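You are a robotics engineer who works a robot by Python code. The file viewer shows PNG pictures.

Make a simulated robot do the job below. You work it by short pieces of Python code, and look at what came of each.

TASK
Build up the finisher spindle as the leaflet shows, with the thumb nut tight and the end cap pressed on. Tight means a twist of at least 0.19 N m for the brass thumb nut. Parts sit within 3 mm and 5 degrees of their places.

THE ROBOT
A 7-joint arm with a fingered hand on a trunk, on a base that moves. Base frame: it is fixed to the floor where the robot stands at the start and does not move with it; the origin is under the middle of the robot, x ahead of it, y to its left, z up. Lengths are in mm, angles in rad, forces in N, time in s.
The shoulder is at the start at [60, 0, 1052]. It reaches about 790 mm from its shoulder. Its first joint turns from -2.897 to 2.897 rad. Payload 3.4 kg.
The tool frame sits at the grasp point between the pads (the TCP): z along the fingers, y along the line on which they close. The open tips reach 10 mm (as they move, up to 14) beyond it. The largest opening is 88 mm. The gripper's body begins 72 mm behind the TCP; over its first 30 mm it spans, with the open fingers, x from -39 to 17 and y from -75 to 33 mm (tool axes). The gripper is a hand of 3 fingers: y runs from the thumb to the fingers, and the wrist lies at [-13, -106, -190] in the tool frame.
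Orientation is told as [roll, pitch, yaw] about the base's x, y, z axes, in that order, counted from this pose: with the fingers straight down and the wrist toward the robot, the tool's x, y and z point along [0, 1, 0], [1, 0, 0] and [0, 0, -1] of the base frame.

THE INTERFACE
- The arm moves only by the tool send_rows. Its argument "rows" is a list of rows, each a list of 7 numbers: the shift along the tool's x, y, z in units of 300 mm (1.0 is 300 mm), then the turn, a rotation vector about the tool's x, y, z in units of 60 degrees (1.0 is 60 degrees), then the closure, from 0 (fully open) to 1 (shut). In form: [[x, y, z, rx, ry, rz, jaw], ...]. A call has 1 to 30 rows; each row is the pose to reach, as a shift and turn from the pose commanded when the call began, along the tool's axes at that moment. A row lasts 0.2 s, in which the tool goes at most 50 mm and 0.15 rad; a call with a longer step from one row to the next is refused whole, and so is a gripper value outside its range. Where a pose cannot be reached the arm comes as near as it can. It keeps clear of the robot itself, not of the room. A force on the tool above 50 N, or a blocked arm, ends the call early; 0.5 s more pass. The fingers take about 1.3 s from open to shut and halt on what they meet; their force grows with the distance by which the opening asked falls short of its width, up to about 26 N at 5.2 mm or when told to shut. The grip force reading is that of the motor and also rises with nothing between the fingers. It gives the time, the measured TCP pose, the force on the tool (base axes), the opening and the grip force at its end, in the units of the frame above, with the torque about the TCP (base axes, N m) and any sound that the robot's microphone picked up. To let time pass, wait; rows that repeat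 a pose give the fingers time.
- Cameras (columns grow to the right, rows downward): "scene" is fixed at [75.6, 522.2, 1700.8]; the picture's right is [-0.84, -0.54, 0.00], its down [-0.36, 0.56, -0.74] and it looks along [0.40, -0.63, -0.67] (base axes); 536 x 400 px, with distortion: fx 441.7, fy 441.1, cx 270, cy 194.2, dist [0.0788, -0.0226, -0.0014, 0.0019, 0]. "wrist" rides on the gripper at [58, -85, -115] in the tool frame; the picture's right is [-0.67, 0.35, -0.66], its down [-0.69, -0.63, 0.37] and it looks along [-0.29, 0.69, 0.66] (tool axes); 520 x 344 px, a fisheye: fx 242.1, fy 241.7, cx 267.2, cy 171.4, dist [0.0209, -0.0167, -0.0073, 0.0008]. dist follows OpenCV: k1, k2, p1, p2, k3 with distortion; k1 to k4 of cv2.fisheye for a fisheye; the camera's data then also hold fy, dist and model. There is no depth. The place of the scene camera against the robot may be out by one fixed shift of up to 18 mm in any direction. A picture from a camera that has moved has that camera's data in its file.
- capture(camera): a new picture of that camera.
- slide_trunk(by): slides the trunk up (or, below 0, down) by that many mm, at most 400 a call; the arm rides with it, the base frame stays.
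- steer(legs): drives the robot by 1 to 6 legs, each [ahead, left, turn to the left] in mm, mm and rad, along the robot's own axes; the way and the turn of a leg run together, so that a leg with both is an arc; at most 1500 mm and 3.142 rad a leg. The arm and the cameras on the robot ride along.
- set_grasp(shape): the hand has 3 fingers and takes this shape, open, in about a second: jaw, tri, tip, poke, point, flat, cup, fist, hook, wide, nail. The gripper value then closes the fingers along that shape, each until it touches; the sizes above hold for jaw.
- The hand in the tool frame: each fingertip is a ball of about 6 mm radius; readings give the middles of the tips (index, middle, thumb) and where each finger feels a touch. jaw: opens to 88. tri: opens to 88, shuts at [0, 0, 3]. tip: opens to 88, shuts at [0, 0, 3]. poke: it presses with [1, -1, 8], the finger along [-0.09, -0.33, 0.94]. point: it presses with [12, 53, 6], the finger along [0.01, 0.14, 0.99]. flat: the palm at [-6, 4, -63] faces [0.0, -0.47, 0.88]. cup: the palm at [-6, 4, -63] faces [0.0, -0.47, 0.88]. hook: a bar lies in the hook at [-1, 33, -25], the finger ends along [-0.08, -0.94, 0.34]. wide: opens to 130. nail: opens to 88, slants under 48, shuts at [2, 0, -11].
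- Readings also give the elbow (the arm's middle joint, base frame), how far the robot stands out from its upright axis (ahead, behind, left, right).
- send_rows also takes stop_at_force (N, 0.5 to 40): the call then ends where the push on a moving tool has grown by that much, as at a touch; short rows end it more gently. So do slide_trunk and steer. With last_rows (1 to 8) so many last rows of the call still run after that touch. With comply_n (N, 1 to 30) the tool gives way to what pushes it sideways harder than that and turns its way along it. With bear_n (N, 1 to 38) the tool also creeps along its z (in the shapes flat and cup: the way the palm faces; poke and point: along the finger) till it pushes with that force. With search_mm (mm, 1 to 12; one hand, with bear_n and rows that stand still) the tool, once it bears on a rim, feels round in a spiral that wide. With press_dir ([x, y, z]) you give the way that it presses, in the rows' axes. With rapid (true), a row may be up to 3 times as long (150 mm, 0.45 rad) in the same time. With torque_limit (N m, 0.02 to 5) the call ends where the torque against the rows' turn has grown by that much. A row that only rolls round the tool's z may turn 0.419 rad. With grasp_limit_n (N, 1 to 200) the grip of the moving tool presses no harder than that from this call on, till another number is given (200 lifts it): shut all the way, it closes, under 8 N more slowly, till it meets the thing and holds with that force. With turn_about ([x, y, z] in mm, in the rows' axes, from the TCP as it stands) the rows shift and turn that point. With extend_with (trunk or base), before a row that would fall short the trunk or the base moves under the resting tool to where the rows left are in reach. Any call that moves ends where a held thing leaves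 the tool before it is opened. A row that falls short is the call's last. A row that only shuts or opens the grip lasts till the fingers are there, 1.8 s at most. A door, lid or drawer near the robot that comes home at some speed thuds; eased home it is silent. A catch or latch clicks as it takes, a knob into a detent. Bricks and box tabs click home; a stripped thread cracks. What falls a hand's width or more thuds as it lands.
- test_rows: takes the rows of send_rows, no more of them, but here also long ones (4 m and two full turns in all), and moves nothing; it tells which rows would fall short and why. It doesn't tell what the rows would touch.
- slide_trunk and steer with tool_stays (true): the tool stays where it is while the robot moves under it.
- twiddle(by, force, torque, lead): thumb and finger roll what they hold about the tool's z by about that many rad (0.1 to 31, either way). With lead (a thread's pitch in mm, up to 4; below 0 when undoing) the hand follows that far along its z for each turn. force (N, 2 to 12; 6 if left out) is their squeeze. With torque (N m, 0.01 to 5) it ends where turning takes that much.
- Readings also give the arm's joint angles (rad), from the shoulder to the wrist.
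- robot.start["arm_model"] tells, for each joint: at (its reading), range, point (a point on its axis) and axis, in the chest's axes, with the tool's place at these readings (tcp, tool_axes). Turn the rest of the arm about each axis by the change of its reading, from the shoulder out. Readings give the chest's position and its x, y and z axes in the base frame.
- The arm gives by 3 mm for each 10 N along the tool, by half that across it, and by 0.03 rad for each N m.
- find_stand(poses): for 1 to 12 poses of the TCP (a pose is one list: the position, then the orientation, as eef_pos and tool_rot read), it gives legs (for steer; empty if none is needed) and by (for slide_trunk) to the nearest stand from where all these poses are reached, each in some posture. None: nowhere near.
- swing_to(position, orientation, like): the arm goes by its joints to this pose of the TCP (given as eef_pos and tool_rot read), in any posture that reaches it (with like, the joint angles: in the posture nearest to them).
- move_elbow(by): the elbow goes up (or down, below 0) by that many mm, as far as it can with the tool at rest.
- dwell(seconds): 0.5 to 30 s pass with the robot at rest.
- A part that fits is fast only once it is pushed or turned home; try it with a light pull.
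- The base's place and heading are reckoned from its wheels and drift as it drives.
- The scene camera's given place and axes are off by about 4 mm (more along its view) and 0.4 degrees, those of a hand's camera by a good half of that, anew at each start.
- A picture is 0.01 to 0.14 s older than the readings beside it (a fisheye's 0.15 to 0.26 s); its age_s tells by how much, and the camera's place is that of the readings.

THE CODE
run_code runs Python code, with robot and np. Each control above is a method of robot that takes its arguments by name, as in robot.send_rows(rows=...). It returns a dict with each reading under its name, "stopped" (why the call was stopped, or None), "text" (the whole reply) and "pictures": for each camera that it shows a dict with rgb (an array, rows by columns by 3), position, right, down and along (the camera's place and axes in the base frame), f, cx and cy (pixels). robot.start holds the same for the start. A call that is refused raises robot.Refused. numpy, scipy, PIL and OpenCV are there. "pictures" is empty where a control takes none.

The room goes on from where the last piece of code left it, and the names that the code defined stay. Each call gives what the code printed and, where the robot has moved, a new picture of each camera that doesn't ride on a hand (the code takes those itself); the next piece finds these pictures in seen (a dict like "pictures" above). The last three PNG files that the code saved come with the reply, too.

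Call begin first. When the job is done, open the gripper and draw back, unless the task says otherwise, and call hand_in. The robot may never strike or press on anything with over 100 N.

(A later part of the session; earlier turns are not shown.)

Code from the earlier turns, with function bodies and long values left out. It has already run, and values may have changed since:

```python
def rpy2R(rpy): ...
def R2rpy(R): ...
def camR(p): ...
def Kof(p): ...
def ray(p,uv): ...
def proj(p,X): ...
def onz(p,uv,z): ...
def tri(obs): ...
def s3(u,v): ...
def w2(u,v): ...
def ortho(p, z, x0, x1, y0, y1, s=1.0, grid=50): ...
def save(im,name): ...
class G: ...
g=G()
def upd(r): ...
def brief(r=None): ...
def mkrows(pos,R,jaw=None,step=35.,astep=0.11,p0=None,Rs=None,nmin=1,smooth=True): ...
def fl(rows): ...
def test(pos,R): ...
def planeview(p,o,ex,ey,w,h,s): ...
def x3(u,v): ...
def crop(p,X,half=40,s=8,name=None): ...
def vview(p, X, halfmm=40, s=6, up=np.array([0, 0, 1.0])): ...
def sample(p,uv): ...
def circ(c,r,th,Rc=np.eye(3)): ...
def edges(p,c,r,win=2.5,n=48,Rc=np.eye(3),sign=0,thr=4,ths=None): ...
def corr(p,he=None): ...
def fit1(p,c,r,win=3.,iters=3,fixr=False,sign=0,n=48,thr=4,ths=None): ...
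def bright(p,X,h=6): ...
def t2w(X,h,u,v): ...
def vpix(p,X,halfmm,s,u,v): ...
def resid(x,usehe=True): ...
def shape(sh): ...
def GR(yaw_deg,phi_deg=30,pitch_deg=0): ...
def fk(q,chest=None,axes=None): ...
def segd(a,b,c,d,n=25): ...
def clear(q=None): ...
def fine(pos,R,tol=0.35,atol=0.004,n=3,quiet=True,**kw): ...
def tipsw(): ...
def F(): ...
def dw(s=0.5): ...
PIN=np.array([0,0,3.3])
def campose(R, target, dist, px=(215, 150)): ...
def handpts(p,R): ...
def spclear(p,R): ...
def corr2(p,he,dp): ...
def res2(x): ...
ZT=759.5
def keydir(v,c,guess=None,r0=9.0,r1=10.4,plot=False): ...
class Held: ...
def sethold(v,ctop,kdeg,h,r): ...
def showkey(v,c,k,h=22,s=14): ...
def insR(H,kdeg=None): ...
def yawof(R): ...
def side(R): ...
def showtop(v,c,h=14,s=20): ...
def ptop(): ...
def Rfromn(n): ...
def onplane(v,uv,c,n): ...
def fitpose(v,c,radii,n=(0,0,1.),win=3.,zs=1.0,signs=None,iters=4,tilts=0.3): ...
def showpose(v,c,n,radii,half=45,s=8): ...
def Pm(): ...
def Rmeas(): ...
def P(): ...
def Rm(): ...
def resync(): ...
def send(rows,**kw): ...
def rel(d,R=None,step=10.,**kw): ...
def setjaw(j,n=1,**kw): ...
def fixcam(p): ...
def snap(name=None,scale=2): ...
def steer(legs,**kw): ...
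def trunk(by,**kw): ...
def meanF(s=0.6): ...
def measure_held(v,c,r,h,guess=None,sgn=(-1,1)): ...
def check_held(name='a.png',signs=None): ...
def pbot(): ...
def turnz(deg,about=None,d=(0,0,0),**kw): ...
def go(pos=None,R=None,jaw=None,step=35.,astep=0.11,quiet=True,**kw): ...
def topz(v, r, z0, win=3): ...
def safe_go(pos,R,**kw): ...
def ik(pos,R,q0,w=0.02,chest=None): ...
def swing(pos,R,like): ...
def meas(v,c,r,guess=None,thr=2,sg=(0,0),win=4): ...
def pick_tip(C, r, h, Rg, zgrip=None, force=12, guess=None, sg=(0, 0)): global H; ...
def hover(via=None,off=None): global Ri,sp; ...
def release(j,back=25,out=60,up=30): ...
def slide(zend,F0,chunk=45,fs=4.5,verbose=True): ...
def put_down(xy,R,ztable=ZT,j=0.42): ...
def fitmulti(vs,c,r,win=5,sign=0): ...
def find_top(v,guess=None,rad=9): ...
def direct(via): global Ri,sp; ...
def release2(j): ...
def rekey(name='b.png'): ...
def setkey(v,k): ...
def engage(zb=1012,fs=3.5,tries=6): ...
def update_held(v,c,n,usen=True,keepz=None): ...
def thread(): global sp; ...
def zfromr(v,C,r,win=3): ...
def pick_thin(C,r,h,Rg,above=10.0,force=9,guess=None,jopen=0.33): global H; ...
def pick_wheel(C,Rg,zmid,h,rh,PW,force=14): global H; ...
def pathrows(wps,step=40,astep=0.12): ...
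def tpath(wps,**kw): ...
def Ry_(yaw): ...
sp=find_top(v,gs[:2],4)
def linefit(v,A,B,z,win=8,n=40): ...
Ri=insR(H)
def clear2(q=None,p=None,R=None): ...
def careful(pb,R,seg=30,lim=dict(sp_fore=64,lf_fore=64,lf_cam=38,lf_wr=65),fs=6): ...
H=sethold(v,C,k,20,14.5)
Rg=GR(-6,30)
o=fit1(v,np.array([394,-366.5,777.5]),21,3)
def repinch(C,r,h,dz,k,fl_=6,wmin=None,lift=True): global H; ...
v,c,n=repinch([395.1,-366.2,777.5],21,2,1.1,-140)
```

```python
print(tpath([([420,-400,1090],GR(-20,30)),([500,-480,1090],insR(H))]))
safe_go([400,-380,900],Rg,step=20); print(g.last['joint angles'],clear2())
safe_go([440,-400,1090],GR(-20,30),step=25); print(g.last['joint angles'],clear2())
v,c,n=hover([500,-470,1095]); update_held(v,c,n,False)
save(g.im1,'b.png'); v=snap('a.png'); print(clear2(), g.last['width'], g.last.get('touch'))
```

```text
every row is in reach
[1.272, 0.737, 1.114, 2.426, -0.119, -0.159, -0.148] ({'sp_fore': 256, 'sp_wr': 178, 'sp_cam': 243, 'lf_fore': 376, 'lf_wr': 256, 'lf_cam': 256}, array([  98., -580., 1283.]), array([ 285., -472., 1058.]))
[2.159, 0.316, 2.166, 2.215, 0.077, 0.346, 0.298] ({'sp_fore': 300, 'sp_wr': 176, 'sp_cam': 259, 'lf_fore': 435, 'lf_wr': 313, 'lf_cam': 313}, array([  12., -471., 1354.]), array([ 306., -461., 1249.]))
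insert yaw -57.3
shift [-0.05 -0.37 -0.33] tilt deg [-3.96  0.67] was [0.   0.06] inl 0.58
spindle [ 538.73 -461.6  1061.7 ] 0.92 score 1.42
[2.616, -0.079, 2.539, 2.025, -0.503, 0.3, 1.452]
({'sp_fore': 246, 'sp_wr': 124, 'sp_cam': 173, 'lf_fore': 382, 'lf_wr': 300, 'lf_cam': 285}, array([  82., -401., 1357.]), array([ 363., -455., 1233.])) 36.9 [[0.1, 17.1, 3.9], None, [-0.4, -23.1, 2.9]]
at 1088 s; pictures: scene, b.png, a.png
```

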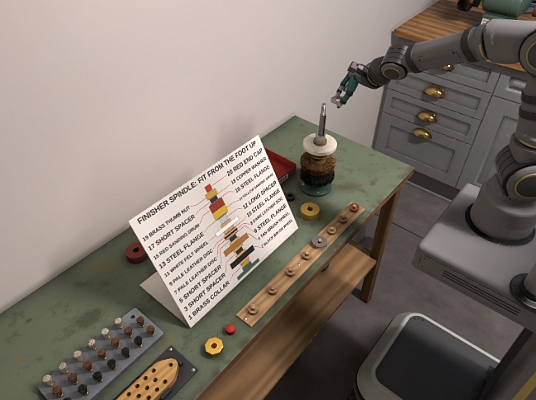

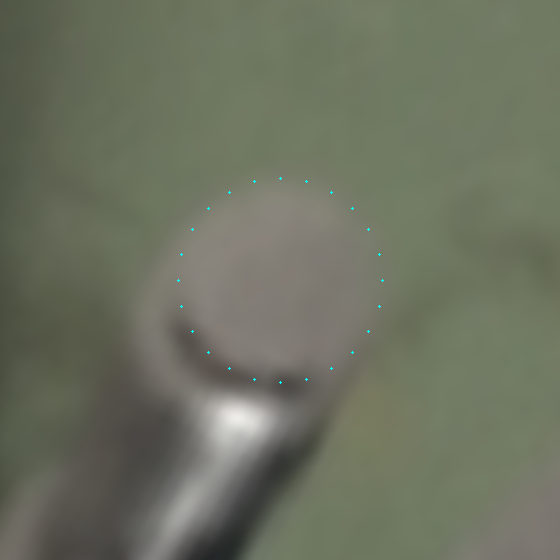

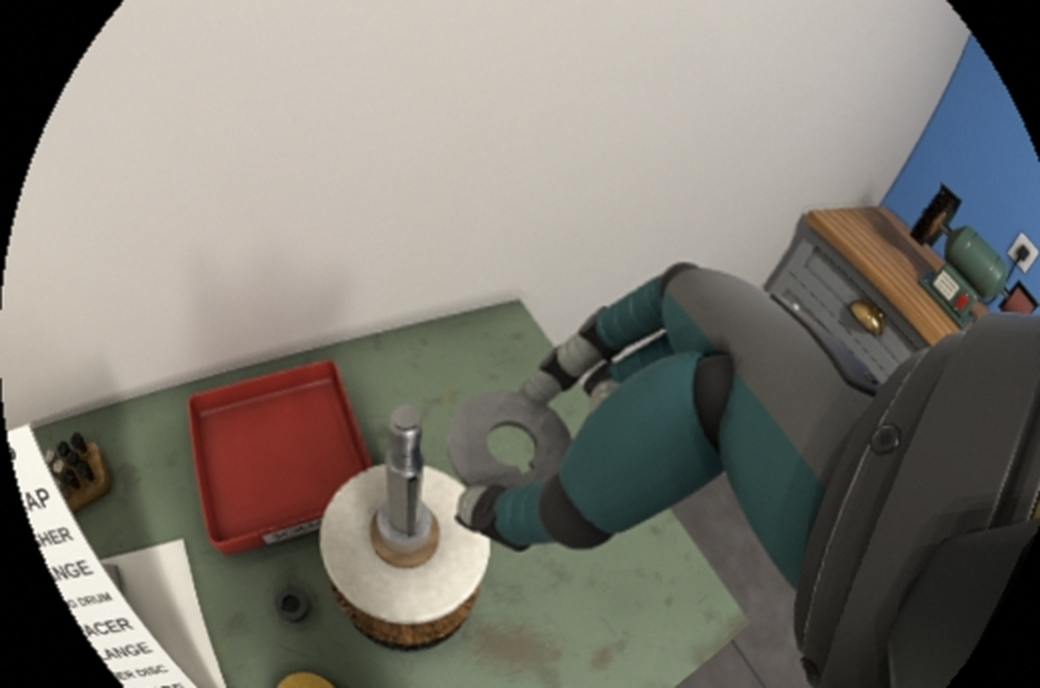

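```python
print(tpath([(np.r_[sp,1068]-Ri@H.top,Ri),(np.r_[sp,957]-Ri@H.top,Ri)]))
ok=thread(); print(g.last['joint angles'])
```

```text
every row is in reach
on thread: part moved [ 0.11 -0.07 -0.  ] inl 0.65 spindle-part [ 0.89 -1.17] 0.77 key [172.5, 31.0, 36.0]
[2.316, -0.276, 2.239, 1.92, -0.122, 0.276, 1.22]
at 1091 s; pictures: scene, a.png
```

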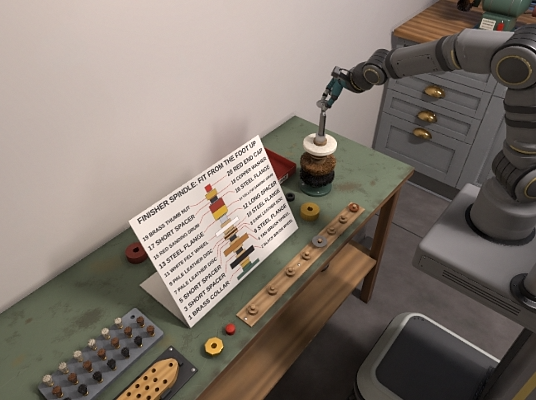

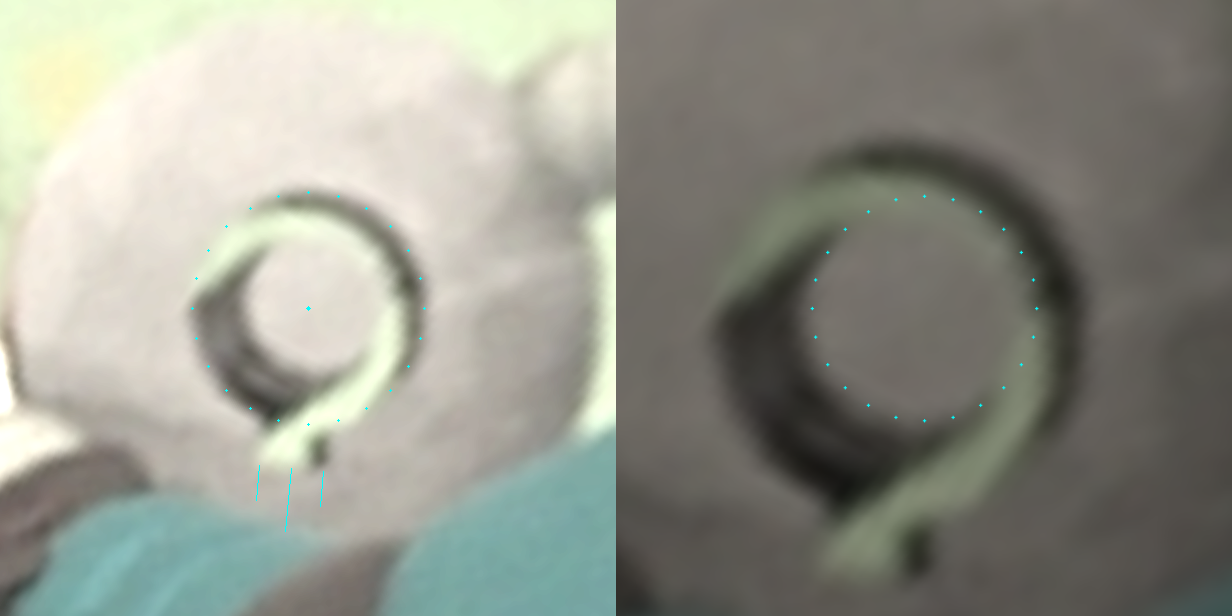

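```python
rel([-0.4,0.6,0])
ok=engage(zb=1014,fs=3)
print(g.last['width'],g.last.get('touch'))
if ok: print(slide(958,np.array([0,0,-0.2]),fs=3.5), ptop())
print(g.last['joint angles'],g.last['width'],g.last.get('touch')); v=snap('c.png')
```

```text
engage [ 0.3 -0.3 -0.2] [ 539.12 -461.83 1013.99]
36.9 [[0.0, 19.0, 3.5], None, [0.3, -22.7, 1.8]]
 z 971.9 F [ 0.5  0.3 -0.5] w 36.9 
 z 958.0 F [-1.4  1.6  1.5] w 30.8 
end [ 538.82 -461.16  957.98]
[2.496, -0.501, 2.435, 2.012, 0.014, -0.023, 1.201] 31.7 [[0.0, 14.5, 1.9], None, [1.0, -21.5, 1.1]]
at 1105 s; pictures: scene, b.png, c.png
```

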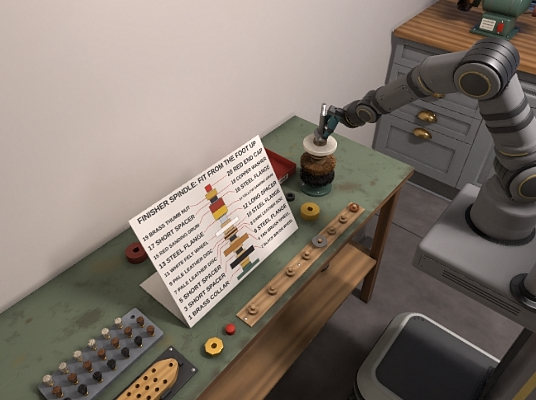

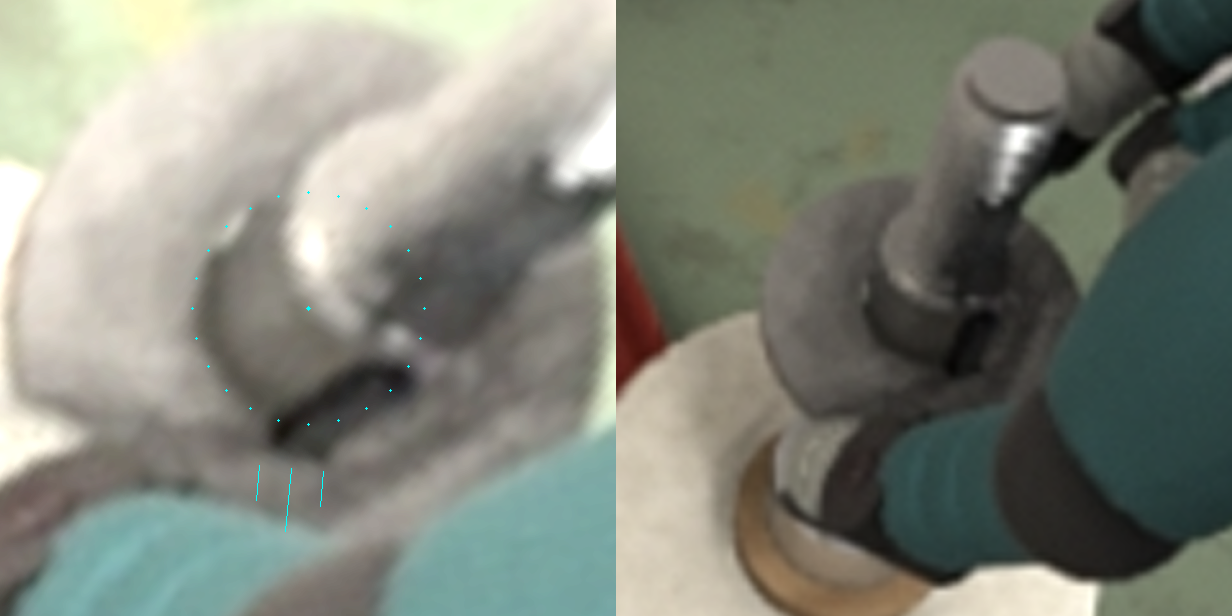

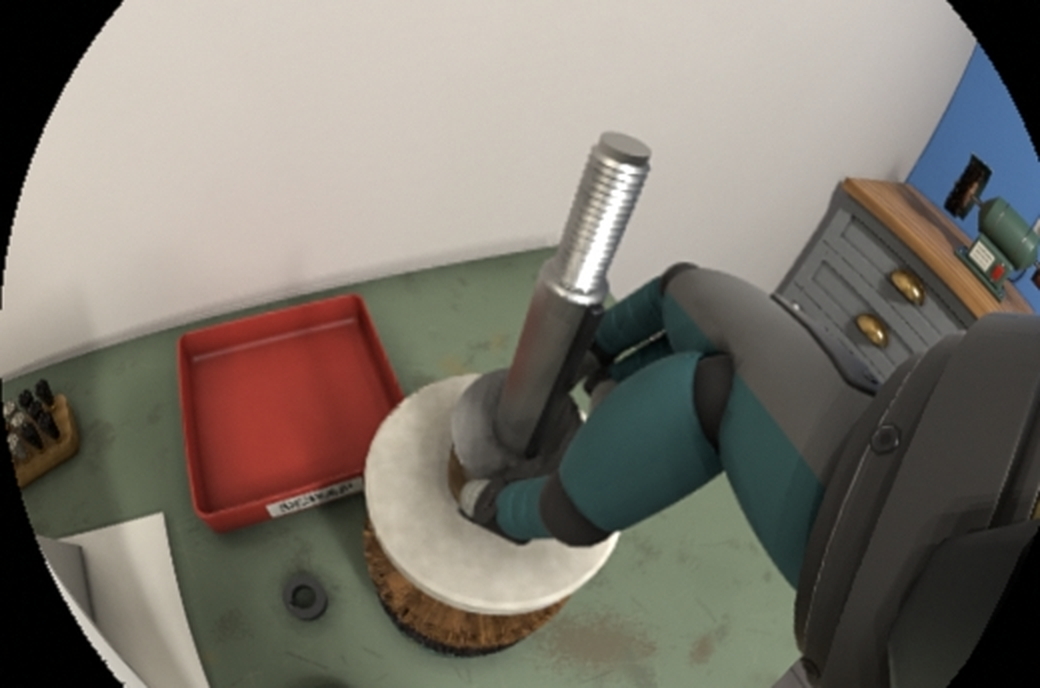

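```python
setjaw(0.6,1); v=release2(0.3); dw()
SP=np.array([538.9,-461.6])
print(topz(v,21,962))
save(crop(v,np.r_[SP,960],60,6),'b.png')
v=snap('a.png'); print(P(),clear2(),g.last['joint angles'])
```

```text
open 62.5 None
(array([ 537.41, -460.5 ,  966.52]), np.float64(0.6615384615384615))
[ 429.6  -395.81  984.64] ({'sp_fore': 286, 'sp_wr': 180, 'sp_cam': 218, 'lf_fore': 375, 'lf_wr': 273, 'lf_cam': 270}, array([  48., -287., 1335.]), array([ 283., -365., 1143.])) [1.368, -0.457, 1.538, 2.449, 0.202, 0.014, 1.218]
at 1112 s; pictures: scene, c.png, b.png, a.png
```

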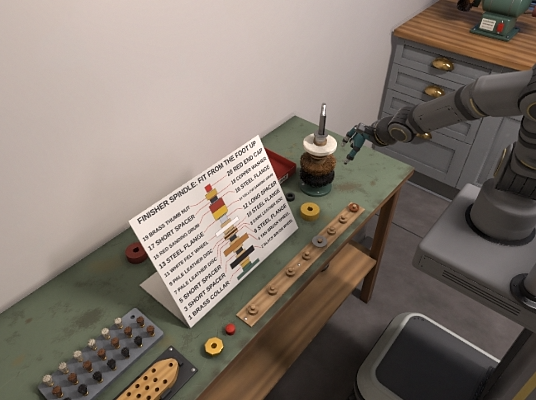

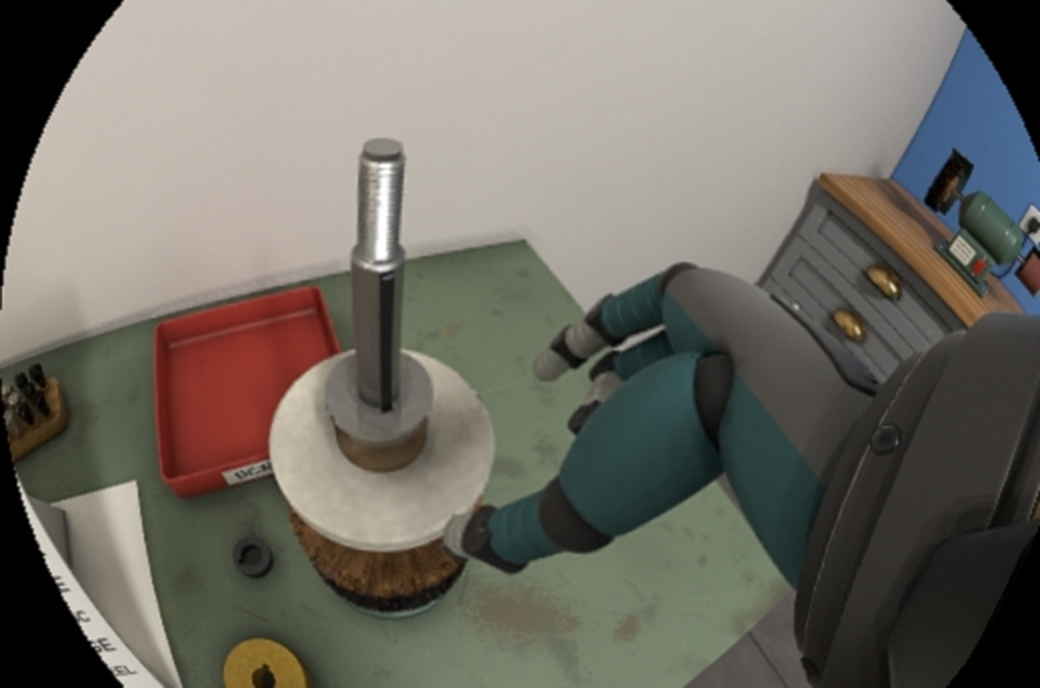

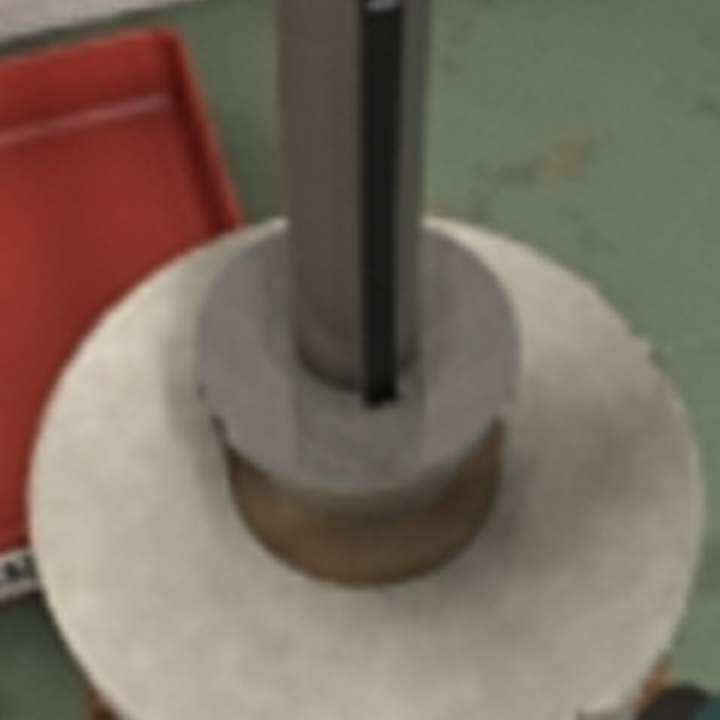

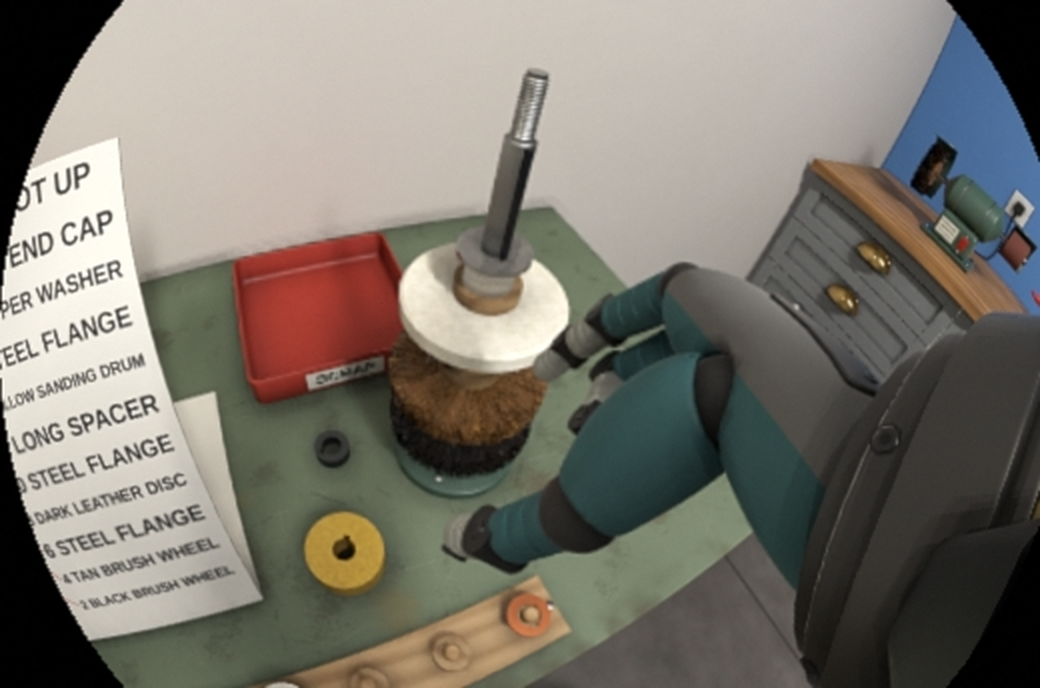

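```python
C=onz(v,w2(344,546),783.5); print(C)
setjaw(0.1,1)
print(tpath([([420,-380,880],GR(-10,20)),([490,-340,850],GR(0,3))]))
careful([420,-380,870],GR(-10,20)); dw(); v=snap('a.png'); print(g.last['joint angles'])
save(crop(v,np.r_[SP,950],70,6),'b.png')
o=fit1(v,C,28,4); print(o[0],o[1],o[3]); C=o[0]
```

```text
[ 490.54 -339.77  783.5 ]
every row is in reach
[ 420. -380.  870.] {'sp_fore': 236, 'sp_wr': 161, 'sp_cam': 229, 'lf_fore': 339, 'lf_wr': 227, 'lf_cam': 227} [ 173. -303. 1294.]
[2.285, -0.651, 2.253, 2.365, -0.883, -0.712, 1.456]
[ 489.16 -337.83  783.5 ] 28.154497203023098 1.0
at 1121 s; pictures: scene, a.png, b.png
```

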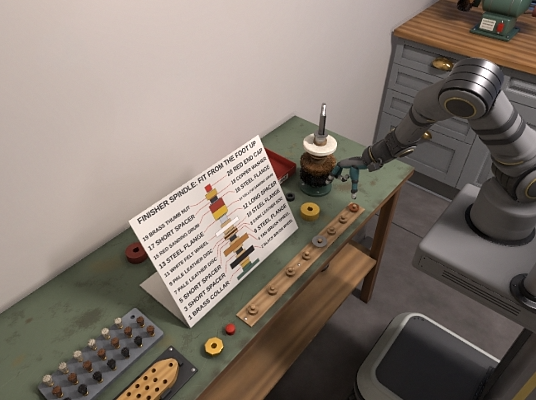

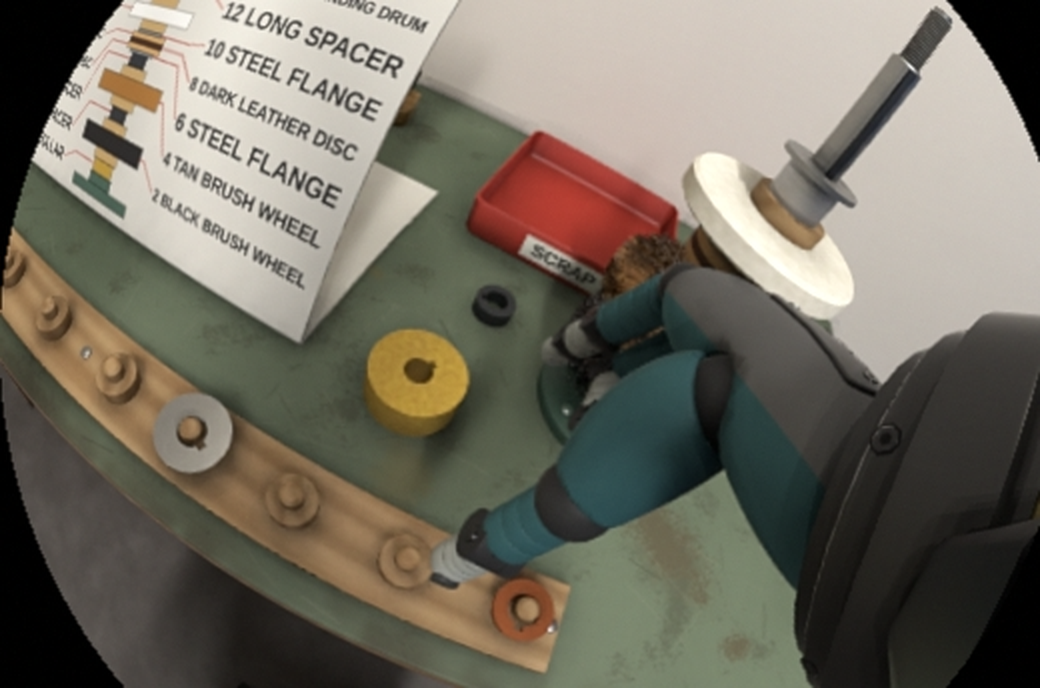

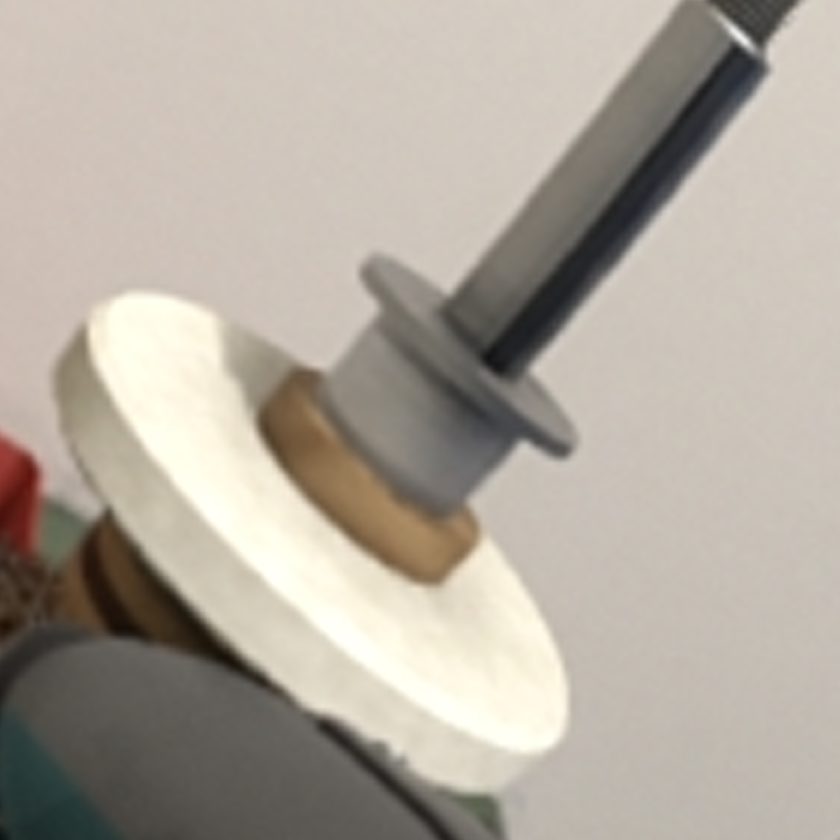

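```python
Rg=GR(0,0)
careful([480,-338,835],Rg); print(g.last['joint angles'])
v,c,n=pick_tip(C,28,24,Rg,zgrip=774,force=12,guess=-42)
```

```text
[ 480. -338.  835.] {'sp_fore': 199, 'sp_wr': 145, 'sp_cam': 236, 'lf_fore': 238, 'lf_wr': 132, 'lf_cam': 132} [ 178. -242. 1243.]
[2.108, -0.906, 2.281, 2.046, -0.948, -0.407, 1.543]
  rim [ 488.58 -338.32  783.5 ] 28.04 0.88 bore [ 488.53 -338.46] 8.15 0.94 key [-39.0, 26.0, 94.0]
  rim [ 489.17 -337.43  783.5 ] 27.83 0.88 bore [ 489.04 -337.71] 8.22 0.92 key [-38.0, 26.0, 43.0]
  off [0.48 0.85 0.  ]
t 1134.3 pos [489.5, -337.7, 776.6] rot [0.002, 0.002, 0.004] F [-0.3, -0.3, -0.2] T [0.03, -0.02, -0.03] w 50.3 gf 12.0 stop None
   [[0.1, 29.3, 3.3], [-7.3, -3.0, -48.5], [0.0, -33.2, 3.4]] [[0.2, 26.8, 3.0], None, [-1.2, -28.9, 2.7]]
  rim [ 488.37 -337.78  783.5 ] 27.84 0.73 bore [ 488.4 -337.9] 8.22 0.94 key [-38.0, 26.0, 40.0]
held top [-0.24 -0.78 -6.35] up [ 0. -0. -1.] key [-0.62  0.79 -0.  ]
   50.3 [[0.0, 27.0, 2.8], None, [-1.0, -27.9, 2.6]]
shift [ 0.05 -0.09 -0.11] tilt deg [ 0.61 -0.18] was [ 0.02 -0.02] inl 0.84
at 1136 s; pictures: scene, b.png, a.png
```

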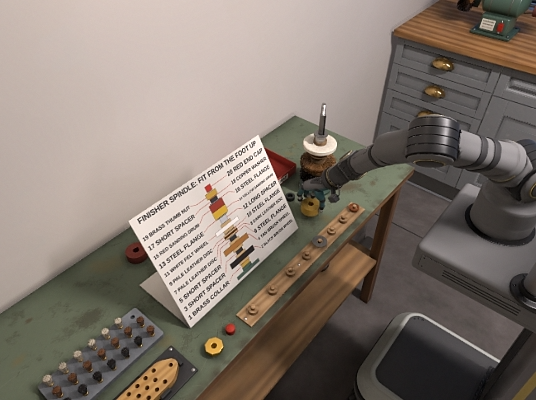

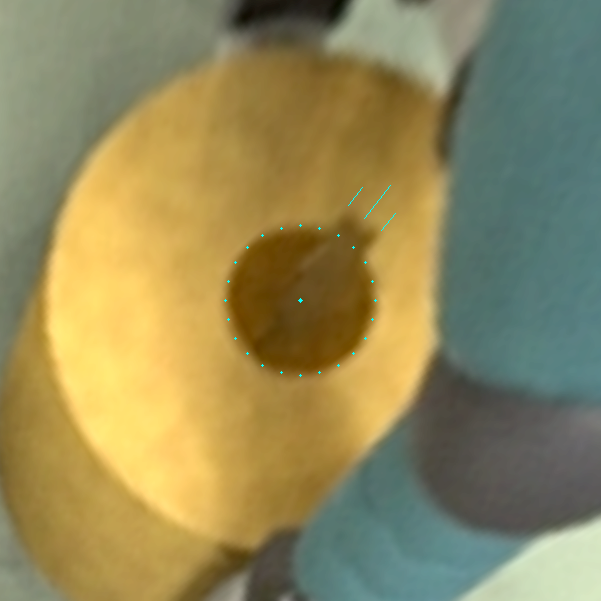

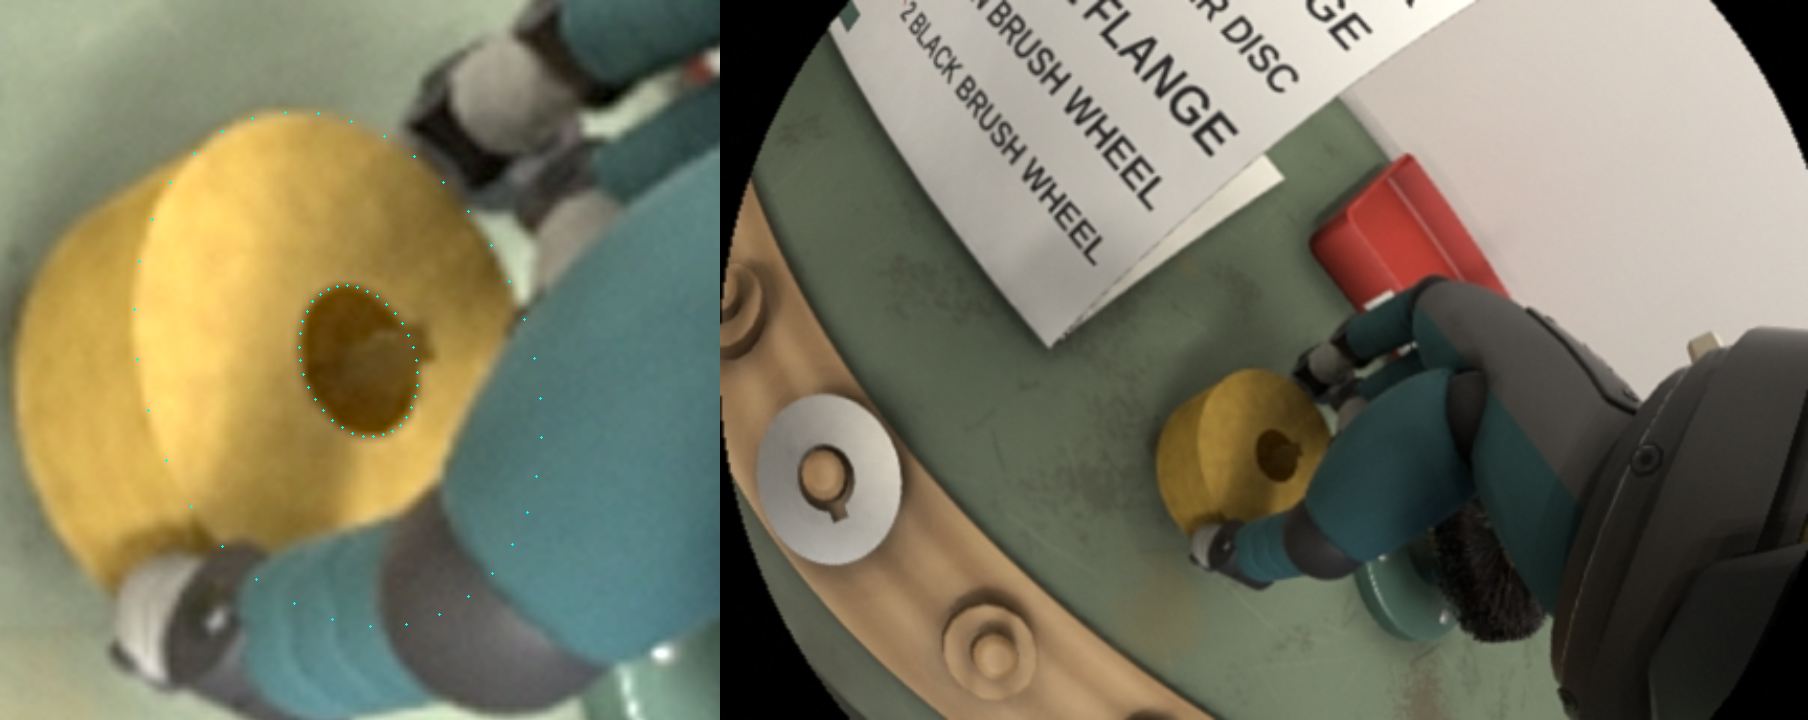

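```python
Rp=GR(-80,0)
wps=[([470,-345,850],Rg),([410,-390,860],Rg),([400,-560,860],GR(-25,0)),([420,-650,850],Rp)]
print(tpath(wps))
for p_,R_ in wps:
    t=test(p_,R_); assert t.startswith('every'),t
    careful(p_,R_,seg=50); print(g.last['joint angles'])
c=put_down([420,-650],Rp,j=0.1); dw(); v=snap('a.png')
```

```text
every row is in reach
[ 470. -345.  850.] {'sp_fore': 203, 'sp_wr': 145, 'sp_cam': 236, 'lf_fore': 256, 'lf_wr': 150, 'lf_cam': 150} [ 170. -250. 1259.]
[2.094, -0.831, 2.253, 2.107, -0.991, -0.405, 1.532]
[ 410. -390.  860.] {'sp_fore': 242, 'sp_wr': 170, 'sp_cam': 254, 'lf_fore': 326, 'lf_wr': 223, 'lf_cam': 223} [ 150. -252. 1276.]
[1.997, -0.764, 2.084, 2.377, -0.876, -0.567, 1.318]
[ 400. -560.  860.] {'sp_fore': 249, 'sp_wr': 195, 'sp_cam': 192, 'lf_fore': 394, 'lf_wr': 343, 'lf_cam': 298} [ 215. -310. 1258.]
[2.435, -0.855, 2.063, 2.293, -0.942, -0.6, 1.438]
!! short [-6.8 14.   1.4] chest axes: [[0.9957, -0.0931, 0.0001], [0.0931, 0.9957, -0.0006], [0.0, 0.0006, 1.0]]
[ 413. -636.  851.] {'sp_fore': 194, 'sp_wr': 194, 'sp_cam': 123, 'lf_fore': 338, 'lf_wr': 361, 'lf_cam': 295} [ 249. -264. 1122.]
[2.351, -1.463, 1.813, 2.007, -1.47, -0.667, 2.998]
Traceback (most recent call last):
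  File "code121", line 7, in <module>
    c=put_down([420,-650],Rp,j=0.1); dw(); v=snap('a.png')
  File "code57", line 3, in put_down
    safe_go(np.r_[xy,ztable+H.h+15]-R@H.top,R)
    ~~~~~~~^^^^^^^^^^^^^^^^^^^^^^^^^^^^^^^^^^^
  File "code46", line 5, in safe_go
    if not t.startswith('every row'): raise RuntimeError('not in reach %s: %s'%(np.round(pos),t))
                                      ^^^^^^^^^^^^^^^^^^^^^^^^^^^^^^^^^^^^^^^^^^^^^^^^^^^^^^^^^^^
RuntimeError: not in reach [ 420. -651.  792.]: would fall short: row 1, 2 (row 1: joint 2, 7 at its end (1 is at the shoulder); short by 26.0 mm and 0.087 rad; another posture of the arm reaches the last pose; with extend_with the robot looks for a place from which the rows are in reach)
fingertips at the last pose, as now bent (base frame): [[427.0, -680.0, 788.0], [413.0, -650.0, 841.0], [415.0, -618.0, 789.0]]
at 1162 s; pictures: scene
```

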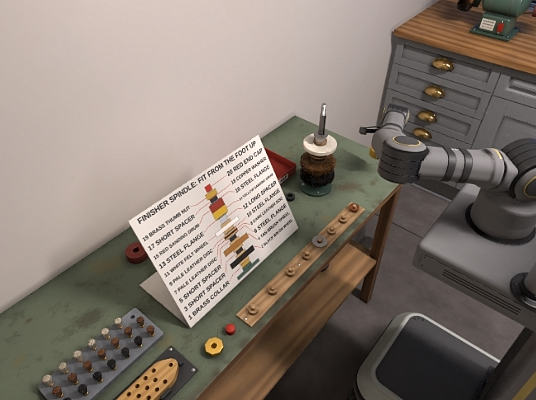

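```python
print(yawof(Rm()))
r=upd(robot.move_elbow(by=150)); resync(); print(r['joint angles'],r['elbow'],clear2())
print(test(np.r_[420,-650,ZT+H.h-4]-Rp@H.top,Rp))
```

```text
-69.15600587229038
[2.424, -1.225, 1.944, 2.005, -1.662, -0.457, 3.021] [249.9, -286.1, 1178.9] ({'sp_fore': 192, 'sp_wr': 192, 'sp_cam': 122, 'lf_fore': 348, 'lf_wr': 360, 'lf_cam': 294}, array([ 250., -285., 1177.]), array([ 364., -542., 1042.]))
would fall short: row 1, 2 (row 1: joint 2, 7 at its end (1 is at the shoulder); short by 29.0 mm and 0.07 rad; another posture of the arm reaches the last pose; with extend_with the robot looks for a place from which the rows are in reach)
fingertips at the last pose, as now bent (base frame): [[427.0, -680.0, 769.0], [413.0, -650.0, 822.0], [416.0, -618.0, 770.0]]
at 1163 s; pictures: scene
```

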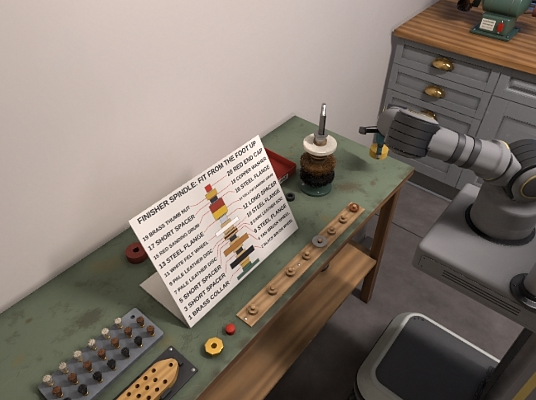

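```python
for yw in [-68,-64,-60,-55,-50]:
    Rp=GR(yw,0); t=tpath([([413,-636,850],Rp),(np.r_[415,-630,ZT+H.h-4]-Rp@H.top,Rp)]); print(yw,t[:100])
    if t.startswith('every'): break
Rp=GR(yw+3,0)
go([413,-636,850],Rp); print(g.last['joint angles'],clear2())
c=put_down([415,-630],Rp,j=0.1); dw(); v=snap('a.png'); print(g.last['joint angles'],clear2())
```

```text
-68 every row is in reach
[2.456, -1.157, 1.988, 2.028, -1.567, -0.401, 2.803] ({'sp_fore': 200, 'sp_wr': 199, 'sp_cam': 126, 'lf_fore': 355, 'lf_wr': 365, 'lf_cam': 293}, array([ 248., -293., 1191.]), array([ 357., -544., 1039.]))
  [stop] [416.0, -630.6, 777.9] [0.0, -0.3, 0.8] stopped in row 13: the force on the tool changed by as much as was asked; t
put [ 415.06 -629.98  784.25] -103.07450002748757
[2.567, -1.127, 2.175, 1.986, -1.454, -0.246, 2.676] ({'sp_fore': 195, 'sp_wr': 195, 'sp_cam': 121, 'lf_fore': 343, 'lf_wr': 348, 'lf_cam': 281}, array([ 257., -316., 1194.]), array([ 360., -539., 1001.]))
at 1171 s; pictures: scene, a.png
```

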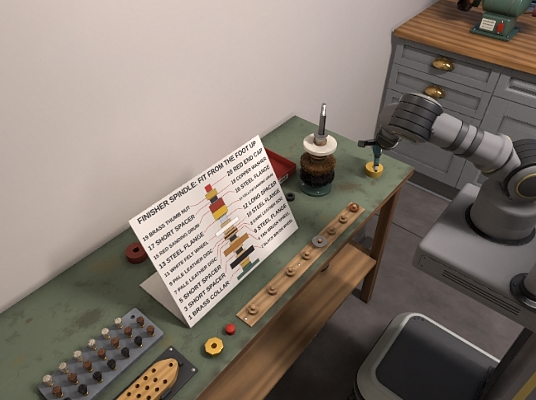

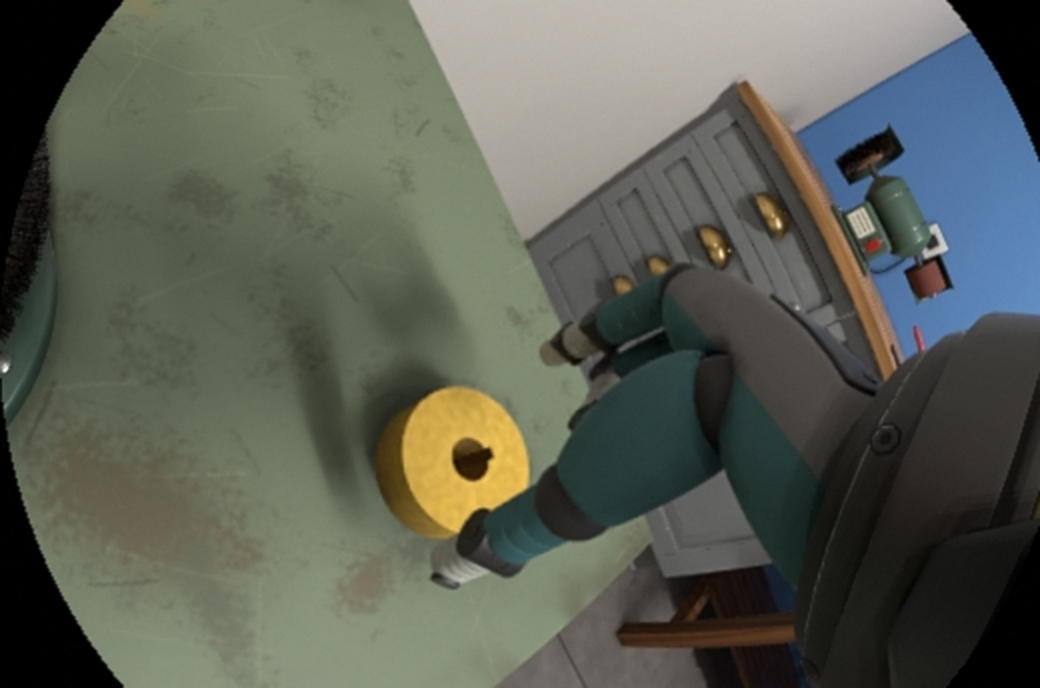

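```python
safe_go([410,-640,900],GR(-40,10)); print(g.last['joint angles'])
pT=np.array([400,-680,1130.]); RT=GR(0,30)
print(test(pT,RT))
safe_go(pT,RT); print(g.last['joint angles'],clear2())
q0=np.array(g.last['joint angles'])
for like in ([0.6,0.6,0.3,1.6,0,0.6,-0.4],[1.0,0.8,0.8,1.6,-0.2,0.6,-0.6]):
    q1,e=ik(pT,RT,like); print(q1,e)
    for u in np.linspace(0,1,7):
        pts,_=fk(q0+(q1-q0)*u); print('  ',pts[3].round(),pts[5].round(),pts[-1].round())
```

```text
[2.621, -0.97, 1.913, 2.133, -1.15, -0.803, 1.887]
would fall short: row 3, 4 (row 3: joint 1 at its end (1 is at the shoulder); short by 49.0 mm and 0.175 rad; another posture of the arm reaches the last pose; with extend_with the robot looks for a place from which the rows are in reach)
fingertips at the last pose, as now bent (base frame): [[446.0, -679.0, 1127.0], [398.0, -706.0, 1161.0], [355.0, -679.0, 1128.0]]
Traceback (most recent call last):
  File "code124", line 4, in <module>
    safe_go(pT,RT); print(g.last['joint angles'],clear2())
    ~~~~~~~^^^^^^^
  File "code46", line 5, in safe_go
    if not t.startswith('every row'): raise RuntimeError('not in reach %s: %s'%(np.round(pos),t))
                                      ^^^^^^^^^^^^^^^^^^^^^^^^^^^^^^^^^^^^^^^^^^^^^^^^^^^^^^^^^^^
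RuntimeError: not in reach [ 400. -680. 1130.]: would fall short: row 3, 4 (row 3: joint 1 at its end (1 is at the shoulder); short by 49.0 mm and 0.175 rad; another posture of the arm reaches the last pose; with extend_with the robot looks for a place from which the rows are in reach)
fingertips at the last pose, as now bent (base frame): [[446.0, -679.0, 1127.0], [398.0, -706.0, 1161.0], [355.0, -679.0, 1128.0]]
at 1173 s; pictures: scene
```

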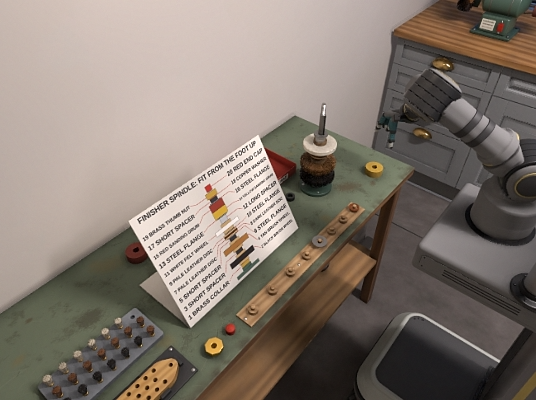

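```python
pT=np.array([450,-520,1150.]); RT=GR(-45,30)
print(tpath([([410,-600,1120],GR(-45,25)),(pT,RT)]))
safe_go([410,-600,1120],GR(-45,25)); safe_go(pT,RT); print(g.last['joint angles'],clear2())
q0=np.array(g.last['joint angles'])
for like in ([0.2,0.15,0,2.0,0,0.4,0.3],):
    q1,e=ik(pT,RT,like); print(q1,e)
    for u in np.linspace(0,1,7):
        pts,_=fk(q0+(q1-q0)*u); print('  ',pts[3].round(),pts[5].round(),pts[-1].round())
```

```text
every row is in reach
[1.948, -0.843, 1.124, 2.032, -1.717, -1.098, 2.833] ({'sp_fore': 347, 'sp_wr': 226, 'sp_cam': 268, 'lf_fore': 494, 'lf_wr': 398, 'lf_cam': 395}, array([ 139., -253., 1285.]), array([ 300., -519., 1308.]))
[ 0.28 -0.17 -0.03  2.03  0.3   0.51  0.36] 0.0057891569064822245
   [ 139. -253. 1285.] [ 300. -519. 1308.] [ 450. -520. 1149.]
   [  85. -253. 1308.] [ 278. -496. 1345.] [ 483. -504. 1272.]
   [  40. -271. 1327.] [ 257. -492. 1365.] [ 473. -526. 1364.]
   [   9. -302. 1342.] [ 248. -501. 1370.] [ 452. -576. 1386.]
   [  -5. -339. 1353.] [ 254. -514. 1360.] [ 446. -611. 1332.]
   [  -1. -374. 1360.] [ 273. -523. 1339.] [ 452. -594. 1237.]
   [  17. -400. 1363.] [ 300. -520. 1308.] [ 450. -520. 1150.]
at 1176 s; pictures: scene
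```

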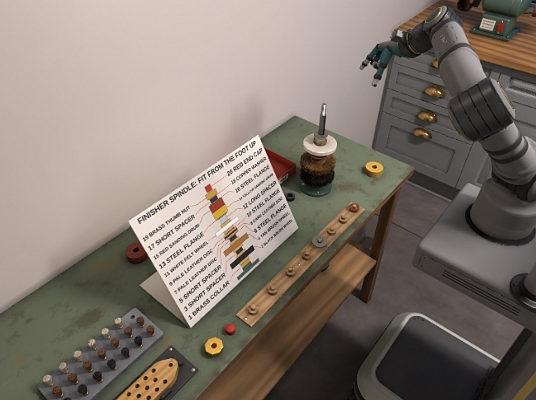

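```python
swing(pT,RT,q1)
Rg=GR(25,30)
print(tpath([([420,-620,1000],GR(-10,30)),([415,-630,840],Rg)]))
safe_go([420,-620,1000],GR(-10,30)); print(g.last['joint angles'])
safe_go([415,-630,840],Rg); print(g.last['joint angles'])
v,c,n=pick_tip([415,-630,783.5],28,24,Rg,zgrip=775,force=14,guess=-103)
```

```text
[0.293, -0.175, -0.012, 2.032, 0.293, 0.504, 0.367] None
every row is in reach
[0.464, 0.457, -0.333, 1.799, 1.169, 1.019, -1.213]
[0.6, 1.119, -0.213, 1.22, 1.009, 1.316, -1.602]
  rim [ 413.58 -629.61  783.5 ] 27.71 0.92 bore [ 413.57 -629.78] 8.06 0.92 key [-103.5, 27.0, 129.0]
  rim [ 413.03 -629.27  783.5 ] 27.68 0.88 bore [ 413.08 -629.51] 8.17 0.96 key [-103.0, 26.0, 79.0]
  off [-0.52  0.54  0.  ]
t 1191.0 pos [414.7, -630.5, 778.8] rot [0.519, 0.002, 0.435] F [-0.7, 0.1, -0.4] T [0.03, -0.03, 0.0] w 56.6 gf 13.9 stop None
   [[0.8, 33.8, 5.2], [-6.7, -2.1, -49.6], [-0.4, -25.8, 1.6]] [[0.7, 33.6, 2.0], None, [-0.3, -22.2, 2.5]]
  rim [ 418.   -627.07  783.5 ] 27.41 0.75 bore [ 418.29 -627.62] 8.16 0.94 key [-103.5, 25.0, 77.0]
held top [ 3.86  5.32 -4.07] up [ 0.5  -0.   -0.87] key [-0.68 -0.62 -0.39]
   54.9 [[-0.6, 32.6, 4.0], None, [-0.5, -22.4, 2.0]]
shift [ 0.91 -0.76 -0.46] tilt deg [ 1.93 -1.89] was [-0.04 -0.13] inl 0.82
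at 1193 s; pictures: scene, b.png, a.png
```

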